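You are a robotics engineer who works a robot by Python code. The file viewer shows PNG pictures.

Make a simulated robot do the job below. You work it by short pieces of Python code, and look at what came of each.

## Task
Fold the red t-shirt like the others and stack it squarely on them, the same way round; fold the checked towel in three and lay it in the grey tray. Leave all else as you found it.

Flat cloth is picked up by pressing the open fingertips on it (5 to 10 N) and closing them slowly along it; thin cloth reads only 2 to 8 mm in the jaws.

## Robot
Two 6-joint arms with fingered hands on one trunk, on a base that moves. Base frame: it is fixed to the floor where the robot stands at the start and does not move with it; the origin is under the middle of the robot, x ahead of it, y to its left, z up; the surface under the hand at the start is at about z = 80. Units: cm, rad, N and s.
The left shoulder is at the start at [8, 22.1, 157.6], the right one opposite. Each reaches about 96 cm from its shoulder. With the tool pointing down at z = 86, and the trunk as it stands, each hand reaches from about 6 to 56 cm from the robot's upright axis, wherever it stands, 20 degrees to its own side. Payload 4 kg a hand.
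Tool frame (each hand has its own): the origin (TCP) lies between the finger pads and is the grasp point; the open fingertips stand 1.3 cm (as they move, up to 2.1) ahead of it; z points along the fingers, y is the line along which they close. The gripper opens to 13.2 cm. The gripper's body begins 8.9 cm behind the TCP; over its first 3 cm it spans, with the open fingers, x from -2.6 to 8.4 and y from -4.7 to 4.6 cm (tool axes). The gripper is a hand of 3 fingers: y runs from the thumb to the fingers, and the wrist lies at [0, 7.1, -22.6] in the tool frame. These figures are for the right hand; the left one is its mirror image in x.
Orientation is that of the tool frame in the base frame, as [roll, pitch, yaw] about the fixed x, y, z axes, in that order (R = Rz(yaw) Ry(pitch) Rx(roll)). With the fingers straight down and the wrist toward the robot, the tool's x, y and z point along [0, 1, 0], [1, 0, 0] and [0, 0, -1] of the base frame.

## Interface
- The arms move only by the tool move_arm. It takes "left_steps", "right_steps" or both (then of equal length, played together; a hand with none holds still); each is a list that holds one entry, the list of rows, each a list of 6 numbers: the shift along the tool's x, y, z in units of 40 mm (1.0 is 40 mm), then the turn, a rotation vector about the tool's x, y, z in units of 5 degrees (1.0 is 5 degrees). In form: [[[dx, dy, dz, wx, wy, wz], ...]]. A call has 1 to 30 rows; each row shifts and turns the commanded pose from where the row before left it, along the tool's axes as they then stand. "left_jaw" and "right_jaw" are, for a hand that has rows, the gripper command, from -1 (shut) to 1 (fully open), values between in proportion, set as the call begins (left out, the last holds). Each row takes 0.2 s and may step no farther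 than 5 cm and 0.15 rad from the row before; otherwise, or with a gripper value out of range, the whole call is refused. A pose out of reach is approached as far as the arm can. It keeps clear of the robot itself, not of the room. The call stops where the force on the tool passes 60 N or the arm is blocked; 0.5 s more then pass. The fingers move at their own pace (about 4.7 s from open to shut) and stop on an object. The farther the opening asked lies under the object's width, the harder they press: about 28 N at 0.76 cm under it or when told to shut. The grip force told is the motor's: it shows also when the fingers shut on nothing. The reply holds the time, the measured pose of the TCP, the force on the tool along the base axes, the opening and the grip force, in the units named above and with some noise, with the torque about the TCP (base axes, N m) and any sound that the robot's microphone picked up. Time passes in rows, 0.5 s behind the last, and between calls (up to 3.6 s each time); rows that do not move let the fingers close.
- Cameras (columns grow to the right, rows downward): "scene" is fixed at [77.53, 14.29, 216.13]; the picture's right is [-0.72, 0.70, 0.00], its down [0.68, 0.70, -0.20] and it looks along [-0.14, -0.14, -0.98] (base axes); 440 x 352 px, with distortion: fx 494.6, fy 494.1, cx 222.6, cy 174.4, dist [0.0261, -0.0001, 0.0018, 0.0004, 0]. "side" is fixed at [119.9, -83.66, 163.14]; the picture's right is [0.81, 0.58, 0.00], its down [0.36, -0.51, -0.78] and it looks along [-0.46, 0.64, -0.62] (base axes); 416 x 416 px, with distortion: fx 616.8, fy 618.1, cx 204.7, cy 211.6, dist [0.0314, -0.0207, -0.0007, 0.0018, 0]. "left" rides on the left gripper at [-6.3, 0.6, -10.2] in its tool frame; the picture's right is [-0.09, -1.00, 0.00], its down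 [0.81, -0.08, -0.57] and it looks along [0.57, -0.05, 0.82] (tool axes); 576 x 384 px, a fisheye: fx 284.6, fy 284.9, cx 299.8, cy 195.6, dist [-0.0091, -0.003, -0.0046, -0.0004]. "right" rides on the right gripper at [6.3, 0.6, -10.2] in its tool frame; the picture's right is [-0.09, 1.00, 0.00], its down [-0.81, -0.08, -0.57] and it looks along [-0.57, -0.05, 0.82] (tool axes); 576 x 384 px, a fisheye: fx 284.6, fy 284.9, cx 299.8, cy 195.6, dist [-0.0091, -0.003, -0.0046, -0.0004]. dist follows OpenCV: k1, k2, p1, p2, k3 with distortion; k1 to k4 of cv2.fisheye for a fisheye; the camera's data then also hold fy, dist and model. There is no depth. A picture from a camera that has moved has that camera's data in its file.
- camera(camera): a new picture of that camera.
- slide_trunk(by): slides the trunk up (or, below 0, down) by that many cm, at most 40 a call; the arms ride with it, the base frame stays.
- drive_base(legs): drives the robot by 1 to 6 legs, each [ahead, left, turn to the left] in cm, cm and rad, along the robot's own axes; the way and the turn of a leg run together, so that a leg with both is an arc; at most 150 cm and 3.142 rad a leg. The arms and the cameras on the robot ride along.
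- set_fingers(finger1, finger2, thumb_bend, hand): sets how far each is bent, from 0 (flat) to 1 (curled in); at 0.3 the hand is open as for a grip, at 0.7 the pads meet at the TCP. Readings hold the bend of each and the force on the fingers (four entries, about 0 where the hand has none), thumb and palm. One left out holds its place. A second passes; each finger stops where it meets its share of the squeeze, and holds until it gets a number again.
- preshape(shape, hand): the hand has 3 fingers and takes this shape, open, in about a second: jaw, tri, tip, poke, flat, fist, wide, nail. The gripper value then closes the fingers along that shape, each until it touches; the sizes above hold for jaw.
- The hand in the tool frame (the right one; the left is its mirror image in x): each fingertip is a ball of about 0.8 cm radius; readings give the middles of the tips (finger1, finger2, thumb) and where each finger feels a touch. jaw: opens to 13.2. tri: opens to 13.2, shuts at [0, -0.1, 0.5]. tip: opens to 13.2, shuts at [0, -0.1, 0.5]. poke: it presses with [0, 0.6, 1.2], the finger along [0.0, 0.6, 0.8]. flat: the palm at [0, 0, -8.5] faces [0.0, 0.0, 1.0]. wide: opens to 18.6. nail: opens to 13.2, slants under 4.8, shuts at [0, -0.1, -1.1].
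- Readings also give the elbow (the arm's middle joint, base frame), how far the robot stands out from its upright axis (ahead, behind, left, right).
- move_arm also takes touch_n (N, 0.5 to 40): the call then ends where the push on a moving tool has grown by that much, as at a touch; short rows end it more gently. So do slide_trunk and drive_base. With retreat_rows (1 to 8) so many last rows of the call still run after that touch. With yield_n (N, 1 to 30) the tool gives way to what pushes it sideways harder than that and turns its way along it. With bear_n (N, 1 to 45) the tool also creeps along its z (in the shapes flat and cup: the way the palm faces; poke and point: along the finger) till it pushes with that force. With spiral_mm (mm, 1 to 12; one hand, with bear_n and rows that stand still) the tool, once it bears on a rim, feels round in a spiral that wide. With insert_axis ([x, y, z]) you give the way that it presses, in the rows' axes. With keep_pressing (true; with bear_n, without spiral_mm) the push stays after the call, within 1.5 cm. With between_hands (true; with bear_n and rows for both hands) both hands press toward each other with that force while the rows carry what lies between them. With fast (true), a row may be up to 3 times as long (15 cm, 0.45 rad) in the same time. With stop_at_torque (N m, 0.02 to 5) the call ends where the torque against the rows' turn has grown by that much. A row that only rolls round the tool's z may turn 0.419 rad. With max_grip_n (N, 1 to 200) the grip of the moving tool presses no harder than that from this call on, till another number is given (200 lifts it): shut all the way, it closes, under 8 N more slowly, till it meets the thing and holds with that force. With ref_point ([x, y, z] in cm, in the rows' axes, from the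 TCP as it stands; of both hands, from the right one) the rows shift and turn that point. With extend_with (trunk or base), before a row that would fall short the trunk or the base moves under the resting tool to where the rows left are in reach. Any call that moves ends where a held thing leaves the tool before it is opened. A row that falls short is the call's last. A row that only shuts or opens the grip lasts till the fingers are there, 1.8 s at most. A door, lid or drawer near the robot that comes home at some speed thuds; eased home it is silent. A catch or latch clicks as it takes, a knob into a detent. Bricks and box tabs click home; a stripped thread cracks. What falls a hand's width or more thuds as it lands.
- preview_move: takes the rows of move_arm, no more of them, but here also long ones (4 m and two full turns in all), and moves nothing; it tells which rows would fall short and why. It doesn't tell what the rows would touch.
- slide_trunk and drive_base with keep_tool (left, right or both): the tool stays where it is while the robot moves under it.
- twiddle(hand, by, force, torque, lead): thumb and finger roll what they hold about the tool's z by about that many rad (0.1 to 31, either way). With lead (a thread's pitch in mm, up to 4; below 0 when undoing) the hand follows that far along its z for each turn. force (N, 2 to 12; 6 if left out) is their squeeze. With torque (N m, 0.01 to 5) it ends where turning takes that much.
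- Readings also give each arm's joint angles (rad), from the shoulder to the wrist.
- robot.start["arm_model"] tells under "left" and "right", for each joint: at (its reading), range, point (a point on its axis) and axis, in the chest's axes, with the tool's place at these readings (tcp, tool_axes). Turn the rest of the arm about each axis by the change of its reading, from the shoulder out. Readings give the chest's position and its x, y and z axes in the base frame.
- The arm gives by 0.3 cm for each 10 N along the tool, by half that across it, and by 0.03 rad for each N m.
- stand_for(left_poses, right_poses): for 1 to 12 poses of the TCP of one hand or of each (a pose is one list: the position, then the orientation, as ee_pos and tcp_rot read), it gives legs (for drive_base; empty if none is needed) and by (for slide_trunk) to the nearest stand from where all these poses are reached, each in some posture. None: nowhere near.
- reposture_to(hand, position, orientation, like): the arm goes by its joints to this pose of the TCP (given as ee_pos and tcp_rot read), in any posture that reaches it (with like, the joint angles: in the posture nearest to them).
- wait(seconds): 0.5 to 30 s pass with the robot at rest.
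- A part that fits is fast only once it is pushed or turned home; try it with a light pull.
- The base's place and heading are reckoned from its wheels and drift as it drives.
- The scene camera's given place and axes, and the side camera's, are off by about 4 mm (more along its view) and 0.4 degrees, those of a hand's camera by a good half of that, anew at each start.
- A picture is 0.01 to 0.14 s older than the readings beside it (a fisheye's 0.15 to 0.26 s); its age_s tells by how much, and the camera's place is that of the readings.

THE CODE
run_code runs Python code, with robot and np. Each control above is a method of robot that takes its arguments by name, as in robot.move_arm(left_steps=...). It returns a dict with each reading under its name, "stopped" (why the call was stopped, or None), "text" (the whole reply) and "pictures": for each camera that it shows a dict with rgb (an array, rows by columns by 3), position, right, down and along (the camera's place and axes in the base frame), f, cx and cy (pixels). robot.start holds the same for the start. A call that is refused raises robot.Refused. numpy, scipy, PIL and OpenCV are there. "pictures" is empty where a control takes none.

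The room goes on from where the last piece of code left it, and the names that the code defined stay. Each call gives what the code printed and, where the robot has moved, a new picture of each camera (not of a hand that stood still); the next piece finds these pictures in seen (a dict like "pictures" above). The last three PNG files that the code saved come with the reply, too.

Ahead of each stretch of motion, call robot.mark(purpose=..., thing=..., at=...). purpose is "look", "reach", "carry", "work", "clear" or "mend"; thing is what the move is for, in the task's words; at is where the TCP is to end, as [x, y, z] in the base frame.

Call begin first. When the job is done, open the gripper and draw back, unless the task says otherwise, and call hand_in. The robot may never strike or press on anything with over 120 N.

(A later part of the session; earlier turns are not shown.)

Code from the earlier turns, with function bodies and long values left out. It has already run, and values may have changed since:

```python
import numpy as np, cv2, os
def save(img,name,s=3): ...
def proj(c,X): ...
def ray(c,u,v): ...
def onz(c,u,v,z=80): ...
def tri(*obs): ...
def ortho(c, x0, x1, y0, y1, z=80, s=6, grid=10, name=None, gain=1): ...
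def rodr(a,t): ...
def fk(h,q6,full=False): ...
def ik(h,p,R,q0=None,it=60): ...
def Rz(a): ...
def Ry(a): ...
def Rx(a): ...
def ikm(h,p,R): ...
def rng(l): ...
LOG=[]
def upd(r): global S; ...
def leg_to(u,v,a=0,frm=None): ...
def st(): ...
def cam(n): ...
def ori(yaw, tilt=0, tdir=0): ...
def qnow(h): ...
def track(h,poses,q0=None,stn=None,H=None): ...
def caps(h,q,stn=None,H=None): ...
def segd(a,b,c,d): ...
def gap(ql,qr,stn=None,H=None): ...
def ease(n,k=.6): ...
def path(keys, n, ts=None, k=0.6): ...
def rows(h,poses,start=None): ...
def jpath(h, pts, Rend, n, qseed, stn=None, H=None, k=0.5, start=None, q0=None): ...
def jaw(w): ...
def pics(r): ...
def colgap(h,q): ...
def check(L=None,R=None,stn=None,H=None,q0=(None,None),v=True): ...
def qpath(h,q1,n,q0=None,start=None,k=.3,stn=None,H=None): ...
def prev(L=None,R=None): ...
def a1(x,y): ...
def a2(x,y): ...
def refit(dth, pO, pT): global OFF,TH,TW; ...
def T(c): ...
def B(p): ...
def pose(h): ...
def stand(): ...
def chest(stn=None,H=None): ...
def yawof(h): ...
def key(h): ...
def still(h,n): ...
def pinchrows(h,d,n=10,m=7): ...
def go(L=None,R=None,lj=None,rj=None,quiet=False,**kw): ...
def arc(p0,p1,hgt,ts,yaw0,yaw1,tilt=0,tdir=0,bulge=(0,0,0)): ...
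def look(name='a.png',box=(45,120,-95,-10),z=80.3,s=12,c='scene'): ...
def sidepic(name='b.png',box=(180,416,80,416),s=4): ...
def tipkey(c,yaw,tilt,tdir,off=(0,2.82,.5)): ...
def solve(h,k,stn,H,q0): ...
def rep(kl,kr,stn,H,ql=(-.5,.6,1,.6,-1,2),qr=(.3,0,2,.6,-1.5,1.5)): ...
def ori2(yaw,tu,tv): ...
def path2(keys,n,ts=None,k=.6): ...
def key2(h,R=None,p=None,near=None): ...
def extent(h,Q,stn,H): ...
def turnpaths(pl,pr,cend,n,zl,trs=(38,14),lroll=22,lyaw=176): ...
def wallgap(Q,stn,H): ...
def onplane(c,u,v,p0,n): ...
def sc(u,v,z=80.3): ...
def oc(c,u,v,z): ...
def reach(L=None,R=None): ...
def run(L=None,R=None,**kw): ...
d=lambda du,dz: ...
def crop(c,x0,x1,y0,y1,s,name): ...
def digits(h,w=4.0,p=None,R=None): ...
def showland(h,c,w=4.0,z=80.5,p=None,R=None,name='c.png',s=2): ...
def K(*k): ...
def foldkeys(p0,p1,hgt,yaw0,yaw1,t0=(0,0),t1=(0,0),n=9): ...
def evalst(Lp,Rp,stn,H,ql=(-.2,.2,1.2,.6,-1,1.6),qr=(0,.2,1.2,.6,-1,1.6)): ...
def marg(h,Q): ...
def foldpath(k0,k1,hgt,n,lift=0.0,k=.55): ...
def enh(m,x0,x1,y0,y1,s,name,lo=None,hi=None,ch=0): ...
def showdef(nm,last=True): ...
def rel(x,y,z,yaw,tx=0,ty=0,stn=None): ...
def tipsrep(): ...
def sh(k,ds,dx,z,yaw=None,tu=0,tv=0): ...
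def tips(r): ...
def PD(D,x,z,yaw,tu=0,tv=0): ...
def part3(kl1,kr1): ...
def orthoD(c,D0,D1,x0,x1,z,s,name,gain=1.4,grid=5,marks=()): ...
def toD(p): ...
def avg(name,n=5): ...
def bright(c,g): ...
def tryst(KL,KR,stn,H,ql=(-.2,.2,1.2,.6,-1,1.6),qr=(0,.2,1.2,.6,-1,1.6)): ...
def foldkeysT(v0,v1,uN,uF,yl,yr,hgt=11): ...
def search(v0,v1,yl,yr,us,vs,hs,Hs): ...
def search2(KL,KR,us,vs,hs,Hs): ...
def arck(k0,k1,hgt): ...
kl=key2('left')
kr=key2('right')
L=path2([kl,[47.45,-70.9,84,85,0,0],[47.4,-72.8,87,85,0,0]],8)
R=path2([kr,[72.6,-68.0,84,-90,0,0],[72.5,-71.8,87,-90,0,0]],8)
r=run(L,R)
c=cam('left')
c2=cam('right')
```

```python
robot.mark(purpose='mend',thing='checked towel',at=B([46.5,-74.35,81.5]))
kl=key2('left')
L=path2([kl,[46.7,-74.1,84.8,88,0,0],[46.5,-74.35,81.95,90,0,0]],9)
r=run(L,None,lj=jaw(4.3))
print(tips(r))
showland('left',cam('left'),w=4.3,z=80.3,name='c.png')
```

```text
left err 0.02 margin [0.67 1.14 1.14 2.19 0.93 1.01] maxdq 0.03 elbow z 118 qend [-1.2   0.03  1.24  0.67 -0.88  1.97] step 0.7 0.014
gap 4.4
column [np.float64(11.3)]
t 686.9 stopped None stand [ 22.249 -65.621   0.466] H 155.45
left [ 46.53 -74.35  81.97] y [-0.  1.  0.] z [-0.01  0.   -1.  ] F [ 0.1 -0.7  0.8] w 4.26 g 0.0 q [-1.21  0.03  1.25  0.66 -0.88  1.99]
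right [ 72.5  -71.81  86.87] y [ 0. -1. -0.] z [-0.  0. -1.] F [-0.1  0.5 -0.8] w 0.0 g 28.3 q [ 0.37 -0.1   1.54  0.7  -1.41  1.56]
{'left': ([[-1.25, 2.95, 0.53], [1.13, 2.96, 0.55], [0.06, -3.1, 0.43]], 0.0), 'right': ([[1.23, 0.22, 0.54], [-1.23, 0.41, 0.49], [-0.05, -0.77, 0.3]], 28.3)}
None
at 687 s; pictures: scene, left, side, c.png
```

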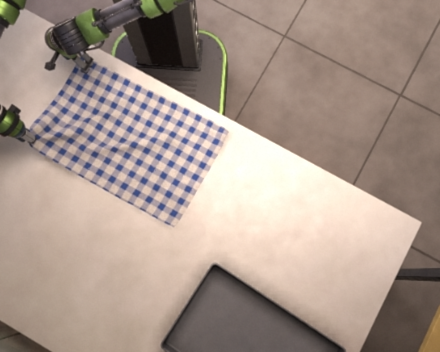

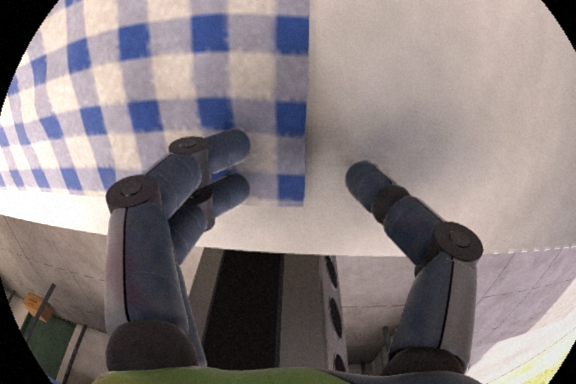

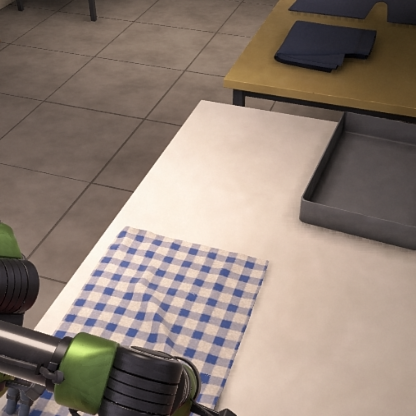

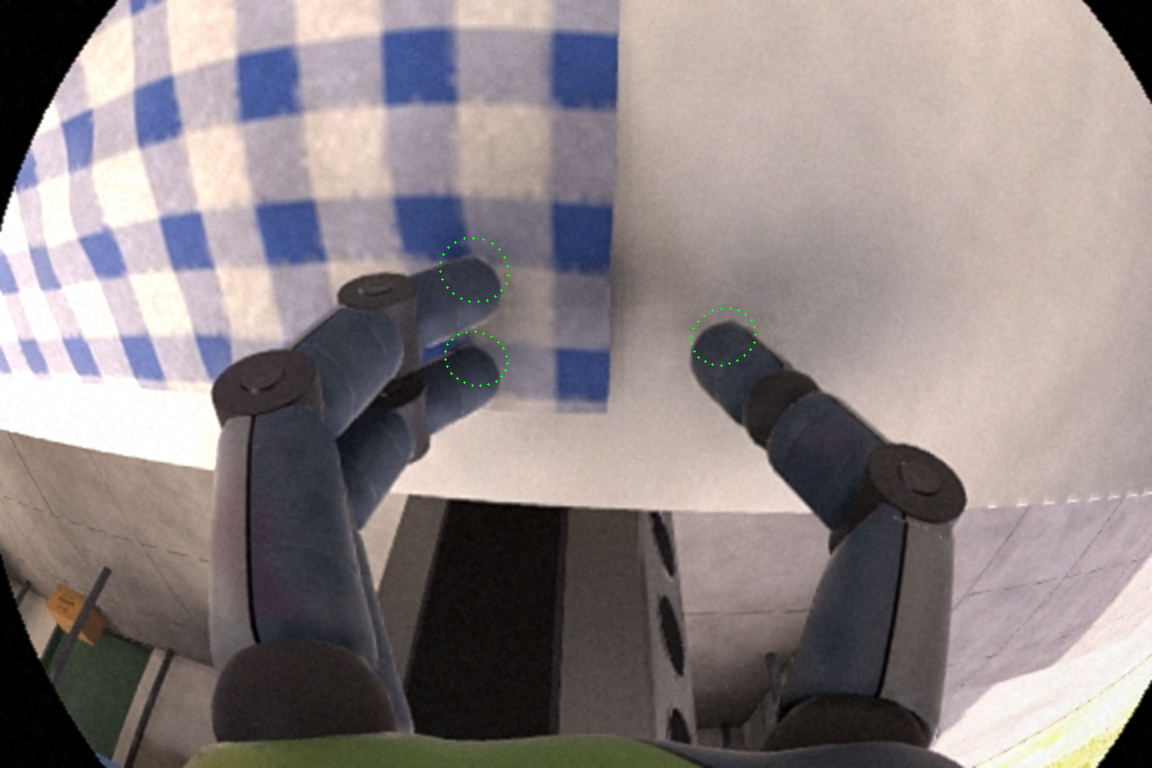

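```python
r=go(still('left',5),None,bear_n=6)
r=go(pinchrows('left',+1.9,10,7),None,lj=-1,bear_n=6)
print(tips(r))
```

```text
t 688.3 stopped None stand [ 22.249 -65.621   0.466] H 155.46
left [ 46.56 -74.39  81.51] y [-0.  1.  0.] z [-0.  0. -1.] F [-0.3  0.2  5. ] w 4.29 g 0.1 q [-1.21  0.04  1.22  0.67 -0.87  1.98]
right [ 72.48 -71.79  86.88] y [ 0. -1. -0.] z [-0.  0. -1.] F [ 0.1  0.4 -0.4] w 0.0 g 27.7 q [ 0.37 -0.1   1.54  0.7  -1.41  1.56]
t 691.0 stopped None stand [ 22.249 -65.621   0.466] H 155.45
left [ 46.6  -72.57  81.58] y [-0.  1. -0.] z [-0. -0. -1.] F [-0.2 -0.5  6.6] w 0.0 g 28.3 q [-1.17  0.    1.26  0.68 -0.9   1.94]
right [ 72.49 -71.8   86.88] y [ 0. -1. -0.] z [-0.  0. -1.] F [ 0.   0.6 -0.4] w 0.0 g 28.2 q [ 0.37 -0.1   1.54  0.7  -1.41  1.56]
{'left': ([[-1.18, 0.81, 0.58], [1.23, 0.54, 0.63], [0.09, -1.02, 0.45]], 28.3), 'right': ([[1.23, 0.22, 0.54], [-1.23, 0.41, 0.49], [-0.05, -0.77, 0.3]], 28.2)}
None
at 691 s; pictures: scene, left, side
```

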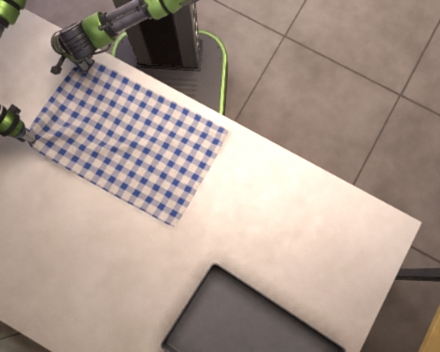

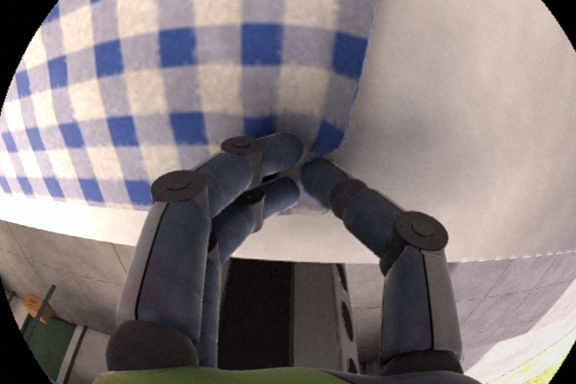

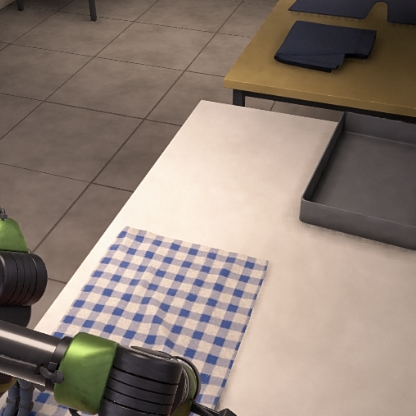

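```python
kl=key2('left');kr=key2('right')
for (yl,yr,tl,tr) in [(90,-90,0,0),(90,-90,-25,-25),(100,-90,-25,-25),(100,-80,-30,-30),(90,-90,-35,-35),(100,-90,-35,-20)]:
    L=foldpath(kl,[46.0,-46.5,83.5,yl,0,tl],11,22)
    R=foldpath([*kr[:2],81.5,*kr[3:]],[72.3,-46.5,83.5,yr,0,tr],11,22)
    eL,eR,g,cg,QL,QR=evalst(L,R,stand(),155.45,qnow('left'),qnow('right'))
    print(yl,yr,tl,tr,'err',round(eL,2),round(eR,2),'gap',round(g,1),'col',round(cg,1),np.round(QL[-1],2),np.round(QR[-1],2))
print(showdef('reach')[1]); print(showdef('check')[1])
```

```text
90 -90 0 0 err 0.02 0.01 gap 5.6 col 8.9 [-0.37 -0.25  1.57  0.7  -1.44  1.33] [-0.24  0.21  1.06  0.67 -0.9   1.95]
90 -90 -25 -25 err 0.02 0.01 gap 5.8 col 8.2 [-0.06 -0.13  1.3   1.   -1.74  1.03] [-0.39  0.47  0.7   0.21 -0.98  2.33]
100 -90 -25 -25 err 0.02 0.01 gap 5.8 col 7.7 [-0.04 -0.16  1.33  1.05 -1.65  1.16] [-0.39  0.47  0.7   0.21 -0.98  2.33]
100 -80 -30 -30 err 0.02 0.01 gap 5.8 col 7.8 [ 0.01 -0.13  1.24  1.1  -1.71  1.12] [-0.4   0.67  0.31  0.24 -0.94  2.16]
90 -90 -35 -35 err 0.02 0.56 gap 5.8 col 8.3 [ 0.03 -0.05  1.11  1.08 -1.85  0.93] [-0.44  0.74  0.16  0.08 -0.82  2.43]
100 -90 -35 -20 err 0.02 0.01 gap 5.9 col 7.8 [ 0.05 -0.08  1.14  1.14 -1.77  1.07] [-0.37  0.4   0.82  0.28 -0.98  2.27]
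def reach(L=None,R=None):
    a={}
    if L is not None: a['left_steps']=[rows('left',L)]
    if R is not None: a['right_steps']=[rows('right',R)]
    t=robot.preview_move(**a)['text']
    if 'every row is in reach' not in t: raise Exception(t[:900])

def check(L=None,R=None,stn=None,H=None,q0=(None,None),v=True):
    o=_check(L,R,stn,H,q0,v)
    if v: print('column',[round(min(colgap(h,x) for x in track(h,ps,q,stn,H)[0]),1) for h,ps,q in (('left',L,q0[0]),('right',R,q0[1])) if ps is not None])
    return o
at 691 s; pictures: none, as the robot has not moved
```

```python
kl=key2('left');kr=key2('right')
robot.mark(purpose='work',thing='checked towel',at=B([46.0,-47,84]))
L=path2([kl,[46.55,-71.2,86.3,90,0,-3],[46.4,-66.5,91.0,90,0,-8],[46.2,-59.5,93.0,90,0,-15]],12)
R=path2([kr,[72.5,-70.6,88.3,-90,0,-3],[72.45,-66.3,91.3,-90,0,-8],[72.4,-59.5,93.0,-90,0,-14]],12)
r=run(L,R)
print(tips(r))
look('a.png',(30,100,-90,-10),80.3,10,c='scene')
```

```text
left err 0.01 margin [0.72 0.87 0.77 1.9  0.58 1.05] maxdq 0.08 elbow z 118 qend [-0.61 -0.28  1.8   0.96 -1.42  1.62] step 2.2 0.03
right err 0.01 margin [1.53 1.05 0.91 2.18 0.6  0.88] maxdq 0.06 elbow z 118 qend [-0.1   0.04  1.6   0.38 -1.39  2.12] step 1.5 0.025
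gap 6.7
column [np.float64(10.4), np.float64(11.7)]
t 694.5 stopped None stand [ 22.249 -65.621   0.466] H 155.45
left [ 46.09 -59.39  92.73] y [ 0.    0.97 -0.26] z [ 0.   -0.26 -0.97] F [-0.3 -1.4 -0.2] w 0.0 g 28.7 q [-0.62 -0.29  1.8   0.96 -1.41  1.61]
right [ 72.39 -59.43  92.99] y [-0.   -0.97  0.24] z [ 0.   -0.24 -0.97] F [ 0.4 -0.6 -0.8] w 0.0 g 27.9 q [-0.1   0.02  1.62  0.38 -1.39  2.12]
{'left': ([[-1.22, 0.4, 0.34], [1.17, 0.29, 0.32], [-0.03, -0.49, 0.17]], 28.7), 'right': ([[1.23, 0.22, 0.54], [-1.23, 0.41, 0.49], [-0.05, -0.77, 0.3]], 27.9)}
None
at 695 s; pictures: scene, right, left, side, a.png
```

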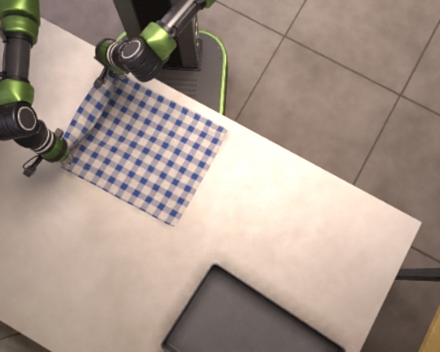

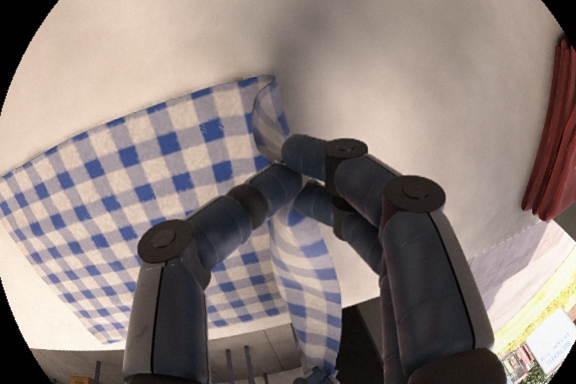

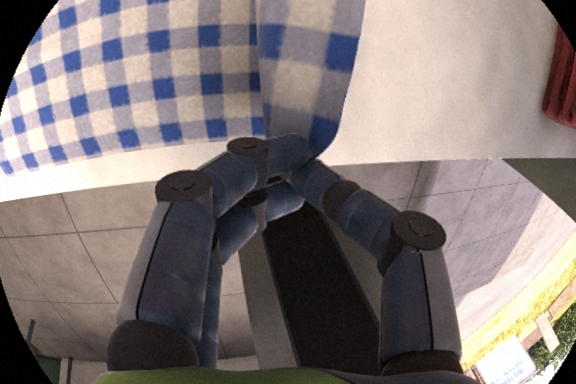

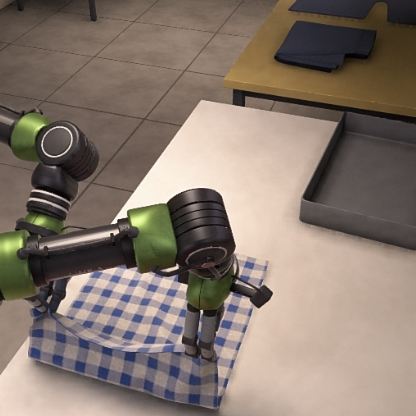

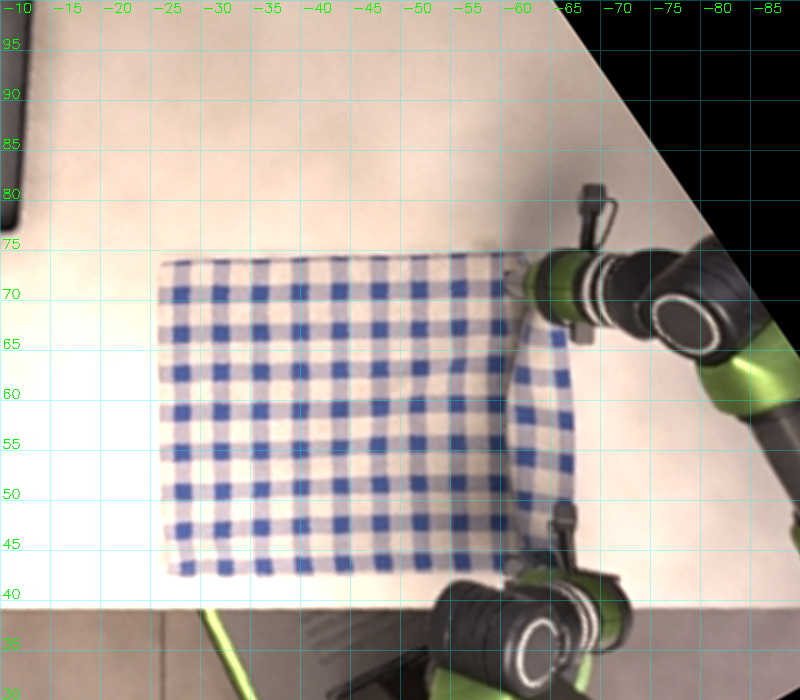

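```python
kl=key2('left');kr=key2('right')
L=path2([kl,[45.9,-53.0,91.0,90,0,-23],[45.7,-48.5,87.3,90,0,-30],[45.65,-47.2,84.6,90,0,-33]],12)
R=path2([kr,[72.45,-53.0,91.0,-90,0,-21],[72.45,-48.5,87.3,-90,0,-27],[72.45,-47.2,84.6,-90,0,-29]],12)
r=run(L,R)
print(tips(r))
look('a.png',(30,90,-75,-15),80.3,14,c='scene')
sidepic('b.png',(200,416,0,300),3)
```

```text
left err 0.0 margin [1.29 0.87 0.78 1.77 0.16 1.43] maxdq 0.08 elbow z 118 qend [ 0.01 -0.08  1.21  1.08 -1.85  0.98] step 1.8 0.037
right err 0.01 margin [1.46 1.2  0.59 2.49 0.62 0.63] maxdq 0.12 elbow z 118 qend [-0.41  0.53  0.63  0.15 -1.01  2.38] step 1.8 0.033
gap 12.9
column [np.float64(8.5), np.float64(13.2)]
t 698.3 stopped None stand [ 22.249 -65.621   0.466] H 155.45
left [ 45.65 -47.19  84.67] y [ 0.    0.84 -0.54] z [-0.   -0.54 -0.84] F [-0.6 -1.4 -0.9] w 0.0 g 28.5 q [ 0.01 -0.1   1.24  1.08 -1.84  0.99]
right [ 72.44 -47.31  84.47] y [-0.01 -0.87  0.49] z [ 0.   -0.49 -0.87] F [ 1.1  0.1 -1.3] w 0.0 g 28.2 q [-0.41  0.5   0.68  0.13 -1.03  2.39]
{'left': ([[-1.22, 0.4, 0.34], [1.17, 0.29, 0.32], [-0.03, -0.49, 0.17]], 28.5), 'right': ([[1.23, 0.22, 0.54], [-1.23, 0.41, 0.49], [-0.05, -0.77, 0.3]], 28.2)}
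None
at 698 s; pictures: scene, right, left, side, a.png, b.png
```

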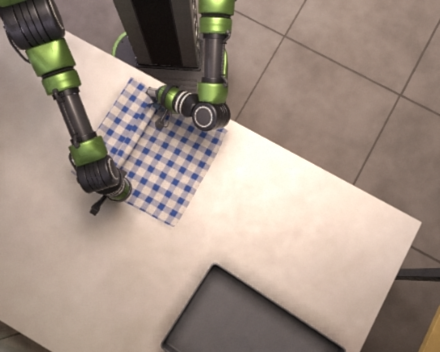

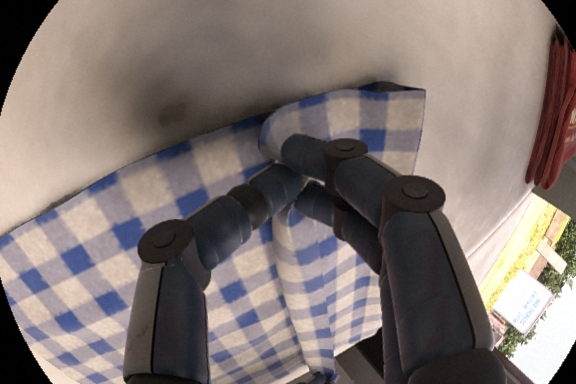

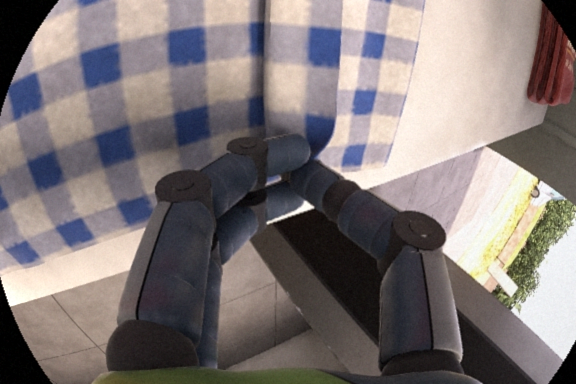

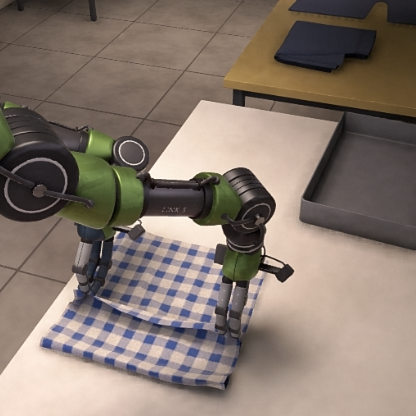

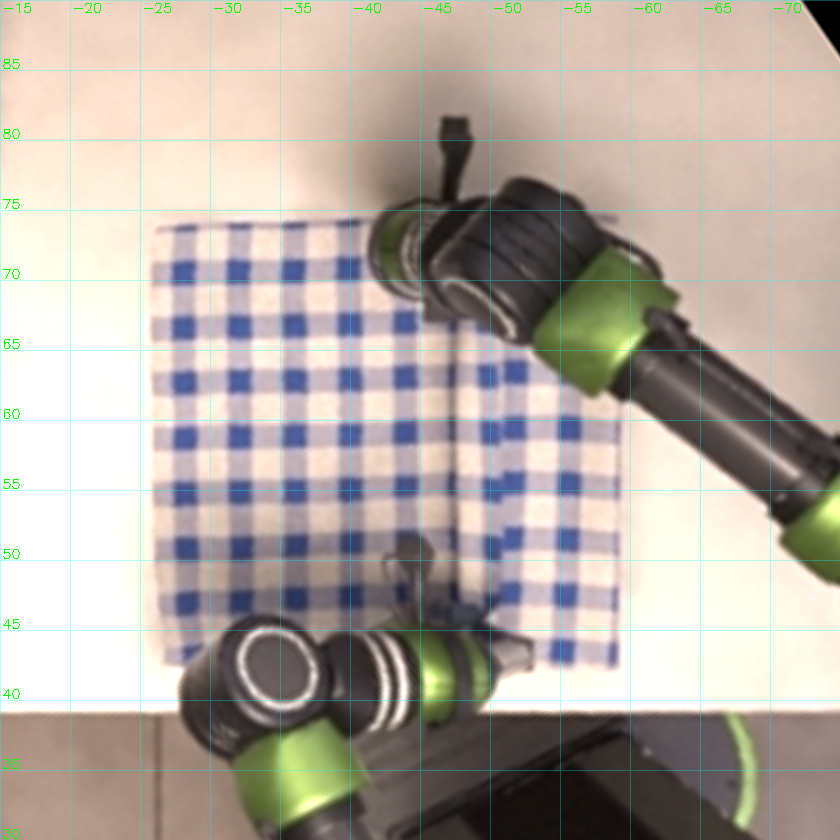

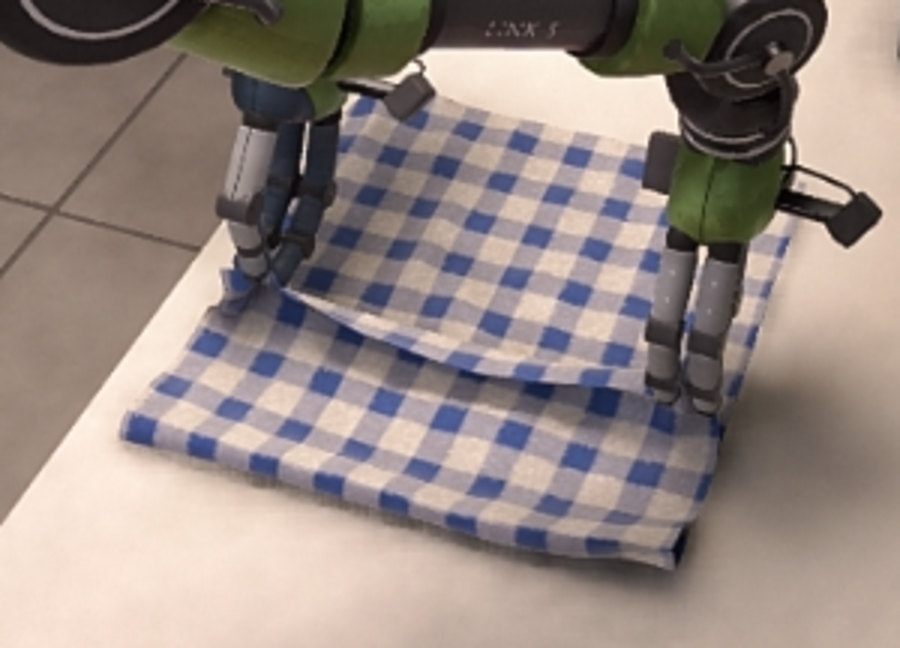

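```python
robot.mark(purpose='clear',thing='checked towel',at=B([45.65,-47.2,84.6]))
r=go(still('left',9),still('right',9),lj=jaw(7.5),rj=jaw(7.5))
print(tips(r))
look('a.png',(30,90,-75,-15),80.3,14,c='scene')
sidepic('b.png',(200,416,0,300),3)
```

```text
t 701.0 stopped None stand [ 22.249 -65.621   0.466] H 155.45
left [ 45.66 -47.23  84.7 ] y [ 0.    0.84 -0.54] z [-0.   -0.54 -0.84] F [-0.4 -1.5 -1.1] w 7.6 g 0.0 q [ 0.01 -0.1   1.24  1.08 -1.84  0.99]
right [ 72.49 -47.33  84.48] y [-0.01 -0.87  0.49] z [ 0.   -0.49 -0.87] F [ 1.1  0.  -0.7] w 7.62 g 0.0 q [-0.41  0.5   0.68  0.13 -1.03  2.39]
{'left': ([[-1.2, 4.6, 0.49], [1.23, 4.62, 0.44], [0.0, -4.63, 0.51]], 0.0), 'right': ([[1.17, 4.65, 0.55], [-1.17, 4.55, 0.53], [0.0, -4.66, 0.37]], 0.0)}
None
at 701 s; pictures: scene, right, left, side, a.png, b.png
```

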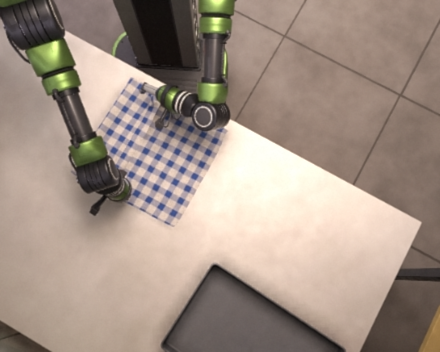

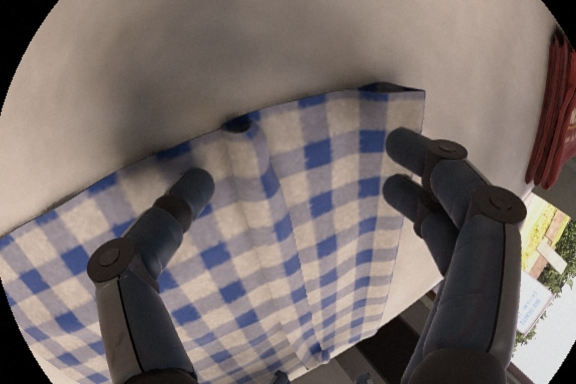

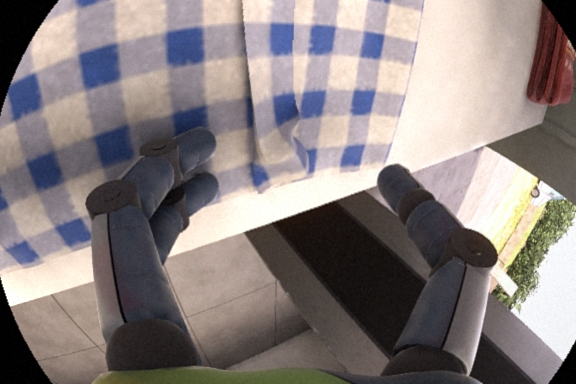

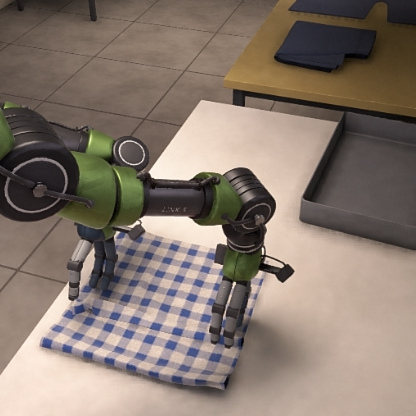

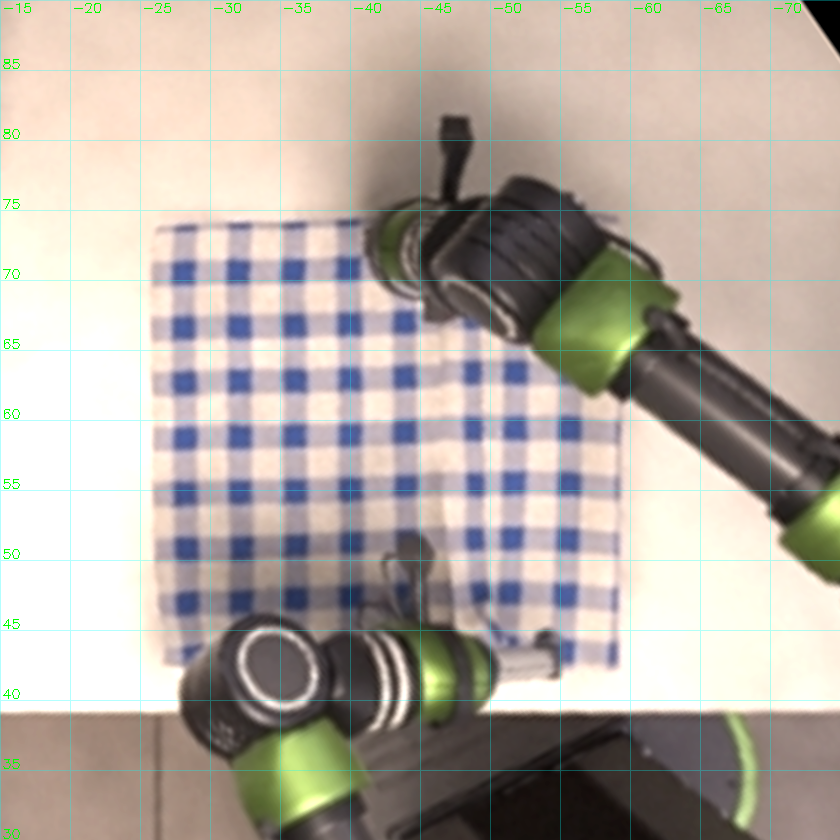

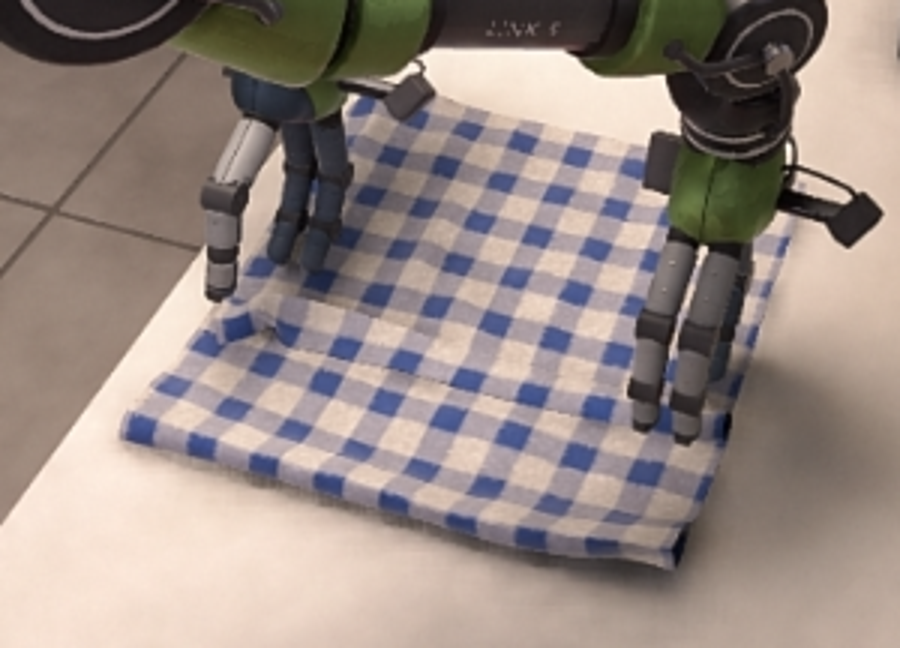

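```python
for x in LOG[-30:]:
    if 'time_s' in x or 'time' in x:
        t=x.get('time_s',x.get('time'))
        o=[]
        for h in ('left','right'):
            p=x.get(h+'_ee_pos'); 
            o.append((np.round(p,1).tolist() if p is not None else None, x.get(h+'_gripper_width',x.get(h+'_opening')), np.round(x.get(h+'_force',[0,0,0]),1).tolist()))
        print(round(t,1),o)
print([k for k in LOG[-1].keys()])
cl=cam('left');cr=cam('right');cs=avg('side',4)
crop(cl,180,440,0,230,4,'a.png'); crop(cr,180,440,60,384,3,'b.png'); crop(cs,30,260,270,400,5,'c.png')
```

```text
577.8 [([52.1, 36.7, 81.6], None, [0, 0, 0]), ([39.2, 27.4, 82.5], None, [0, 0, 0])]
580.5 [([51.2, 35.0, 81.5], None, [0, 0, 0]), ([39.2, 27.4, 82.5], None, [0, 0, 0])]
583.1 [([51.2, 35.0, 81.5], None, [0, 0, 0]), ([38.9, 25.6, 82.2], None, [0, 0, 0])]
589.1 [([51.1, 40.0, 88.4], None, [0, 0, 0]), ([39.2, 27.4, 86.4], None, [0, 0, 0])]
590.9 [([51.1, 40.0, 88.4], None, [0, 0, 0]), ([39.0, 26.7, 81.8], None, [0, 0, 0])]
592.4 [([51.1, 40.0, 88.4], None, [0, 0, 0]), ([39.1, 26.7, 81.6], None, [0, 0, 0])]
596.9 [([51.1, 40.0, 88.4], None, [0, 0, 0]), ([39.0, 26.6, 81.5], None, [0, 0, 0])]
601.5 [([45.0, 31.2, 110.0], None, [0, 0, 0]), ([52.8, 6.4, 109.9], None, [0, 0, 0])]
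610.2 [([41.0, 32.8, 109.0], None, [0, 0, 0]), ([49.9, 5.0, 109.0], None, [0, 0, 0])]
613.5 [([34.3, -14.0, 109.0], None, [0, 0, 0]), ([44.5, -41.4, 109.0], None, [0, 0, 0])]
633.9 [([34.2, -14.2, 115.2], None, [0, 0, 0]), ([44.4, -41.5, 115.2], None, [0, 0, 0])]
638.2 [([53.3, -3.4, 115.4], None, [0, 0, 0]), ([65.9, -37.3, 115.4], None, [0, 0, 0])]
641.5 [([80.6, 6.3, 115.4], None, [0, 0, 0]), ([94.1, -27.3, 115.4], None, [0, 0, 0])]
652.5 [([48.7, -6.5, 82.6], None, [0, 0, 0]), ([61.8, -40.8, 82.7], None, [0, 0, 0])]
659.1 [([54.8, -20.7, 92.0], None, [0, 0, 0]), ([75.9, -43.4, 92.0], None, [0, 0, 0])]
661.6 [([63.0, -28.4, 92.0], None, [0, 0, 0]), ([91.9, -39.7, 91.9], None, [0, 0, 0])]
665.0 [([63.4, -48.7, 87.5], None, [0, 0, 0]), ([87.2, -38.6, 87.6], None, [0, 0, 0])]
667.2 [([63.4, -48.6, 87.5], None, [0, 0, 0]), ([84.7, -31.6, 81.9], None, [0, 0, 0])]
668.5 [([63.4, -48.7, 87.5], None, [0, 0, 0]), ([84.7, -31.6, 81.6], None, [0, 0, 0])]
672.3 [([63.4, -48.7, 87.5], None, [0, 0, 0]), ([85.9, -35.9, 81.5], None, [0, 0, 0])]
676.9 [([66.6, -48.5, 81.9], None, [0, 0, 0]), ([89.9, -39.6, 81.8], None, [0, 0, 0])]
678.6 [([66.6, -48.6, 81.5], None, [0, 0, 0]), ([90.0, -39.5, 81.5], None, [0, 0, 0])]
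681.2 [([67.2, -50.4, 81.5], None, [0, 0, 0]), ([89.3, -37.8, 81.4], None, [0, 0, 0])]
684.6 [([67.9, -52.8, 86.8], None, [0, 0, 0]), ([91.1, -42.9, 86.9], None, [0, 0, 0])]
686.9 [([67.8, -54.6, 82.0], None, [0, 0, 0]), ([91.1, -42.9, 86.9], None, [0, 0, 0])]
688.3 [([67.8, -54.6, 81.5], None, [0, 0, 0]), ([91.1, -42.9, 86.9], None, [0, 0, 0])]
691.0 [([67.2, -52.9, 81.6], None, [0, 0, 0]), ([91.1, -42.9, 86.9], None, [0, 0, 0])]
694.5 [([62.0, -40.8, 92.7], None, [0, 0, 0]), ([86.6, -31.4, 93.0], None, [0, 0, 0])]
698.3 [([57.2, -29.6, 84.7], None, [0, 0, 0]), ([82.3, -20.0, 84.5], None, [0, 0, 0])]
701.0 [([57.2, -29.6, 84.7], None, [0, 0, 0]), ([82.3, -20.0, 84.5], None, [0, 0, 0])]
['stopped', 'text', 'time_s', 'left_ee_pos', 'left_tcp_rot', 'left_wrist_force', 'left_mean force', 'left_moment', 'left_width', 'left_finger_force', 'left_shape', 'left_bend', 'left_finger forces', 'left_fingertips', 'left_joint angles', 'left_elbow', 'right_ee_pos', 'right_tcp_rot', 'right_wrist_force', 'right_mean force', 'right_moment', 'right_width', 'right_finger_force', 'right_shape', 'right_bend', 'right_finger forces', 'right_fingertips', 'right_joint angles', 'right_elbow', "left joints allow a turn about the tool's z of", "right joints allow a turn about the tool's z of", 'trunk travel left (down, up)', 'robot x, y, heading', 'stands out', 'chest position', 'chest axes', 'pictures']
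at 701 s; pictures: a.png, b.png, c.png
```

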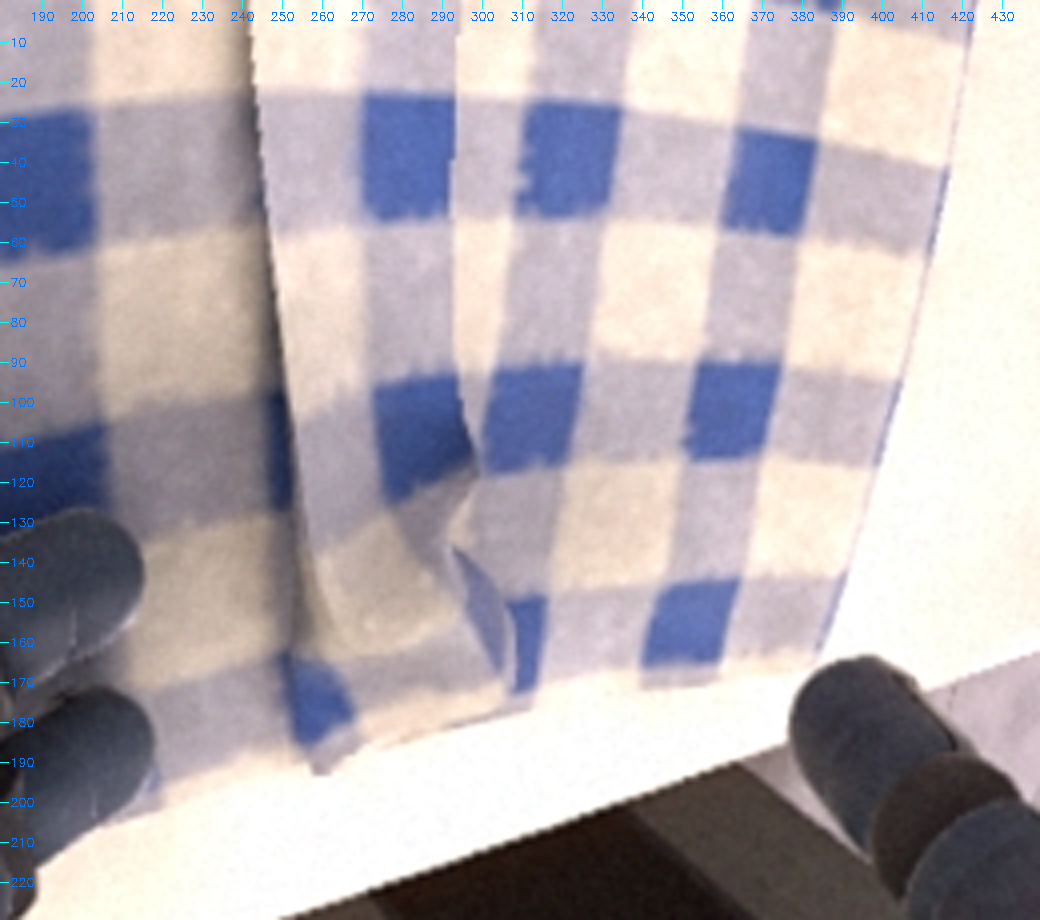

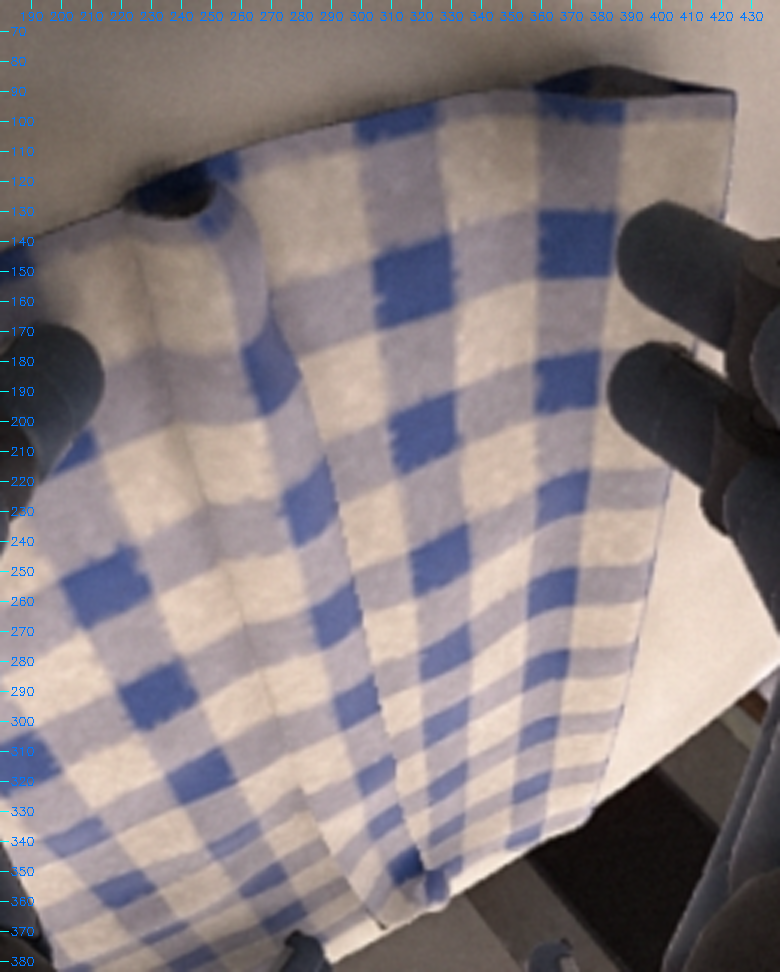

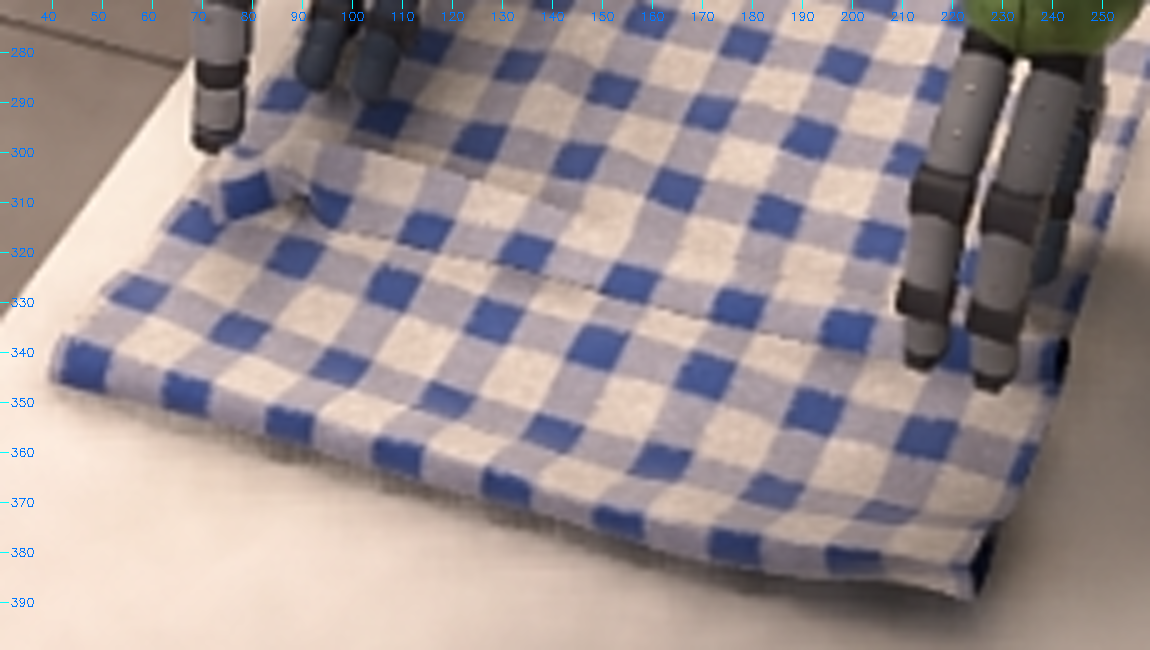

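```python
kl=key2('left');kr=key2('right')
robot.mark(purpose='work',thing='checked towel',at=B([49.5,-37,82.3]))
ts=[0,.22,.42,.7,1]
L=path2([kl,[48.0,-47.7,83.6,90,0,-14],[49.3,-47.4,82.3,90,0,0],[49.5,-42.5,82.25,90,0,0],[49.5,-36.8,82.25,90,0,0]],26,ts=ts,k=.4)
R=path2([kr,[69.5,-47.7,83.5,-90,0,-12],[67.8,-47.4,82.3,-90,0,0],[67.5,-42.5,82.25,-90,0,0],[67.5,-36.8,82.25,-90,0,0]],26,ts=ts,k=.4)
for P,h in ((L,'left'),(R,'right')):
    print([np.round([d[1] for d in digits(h,7.6,*q)][1:]+[min(d[2] for d in digits(h,7.6,*q))-.8],1).tolist() for q in P[::3]])
check(L,R)
```

```text
[[-43.6, -51.5, 81.0], [-43.5, -52.0, 81.1], [-43.3, -52.3, 81.2], [-42.9, -52.2, 81.1], [-42.0, -51.3, 81.0], [-39.1, -48.4, 81.0], [-36.5, -45.8, 81.0], [-34.4, -43.7, 81.0], [-32.6, -41.9, 81.0]]
[[-51.8, -43.5, 81.1], [-52.2, -43.4, 81.3], [-52.4, -43.2, 81.3], [-52.2, -42.9, 81.2], [-51.3, -42.0, 81.0], [-48.4, -39.1, 81.0], [-45.8, -36.5, 81.0], [-43.7, -34.4, 81.0], [-41.9, -32.6, 81.0]]
left err 0.02 margin [1.48 1.   1.12 1.8  0.19 1.67] maxdq 0.06 elbow z 118 qend [-0.06 -0.07  1.37  0.63 -1.61  1.09] step 1.0 0.07
right err 0.02 margin [1.4  1.27 0.69 2.19 0.98 0.64] maxdq 0.08 elbow z 119 qend [-0.47  0.4   0.75  0.67 -0.67  2.07] step 1.0 0.06
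gap 5.1
column [np.float64(10.5), np.float64(13.7)]
at 701 s; pictures: none, as the robot has not moved
```

```python
r=run(L,R)
look('a.png',(30,90,-75,-15),80.3,14,c='scene')
sidepic('b.png',(200,416,0,300),3)
```

```text
left err 0.02 margin [1.48 1.   1.12 1.8  0.19 1.67] maxdq 0.06 elbow z 118 qend [-0.06 -0.07  1.37  0.63 -1.61  1.09] step 1.0 0.07
right err 0.02 margin [1.4  1.27 0.69 2.19 0.98 0.64] maxdq 0.08 elbow z 119 qend [-0.47  0.4   0.75  0.67 -0.67  2.07] step 1.0 0.06
gap 5.1
column [np.float64(10.5), np.float64(13.7)]
t 706.7 stopped None stand [ 22.249 -65.621   0.466] H 155.45
left [ 49.47 -36.79  82.11] y [-0.    1.   -0.01] z [-0.   -0.01 -1.  ] F [ 0.1 -1.3  1. ] w 7.6 g 0.0 q [-0.06 -0.08  1.37  0.64 -1.61  1.09]
right [ 67.46 -36.8   82.26] y [ 0.01 -1.    0.01] z [-0.   -0.01 -1.  ] F [ 0.7 -0.7 -0.3] w 7.63 g 0.0 q [-0.47  0.38  0.78  0.65 -0.68  2.09]
at 707 s; pictures: scene, right, left, side, a.png, b.png
```

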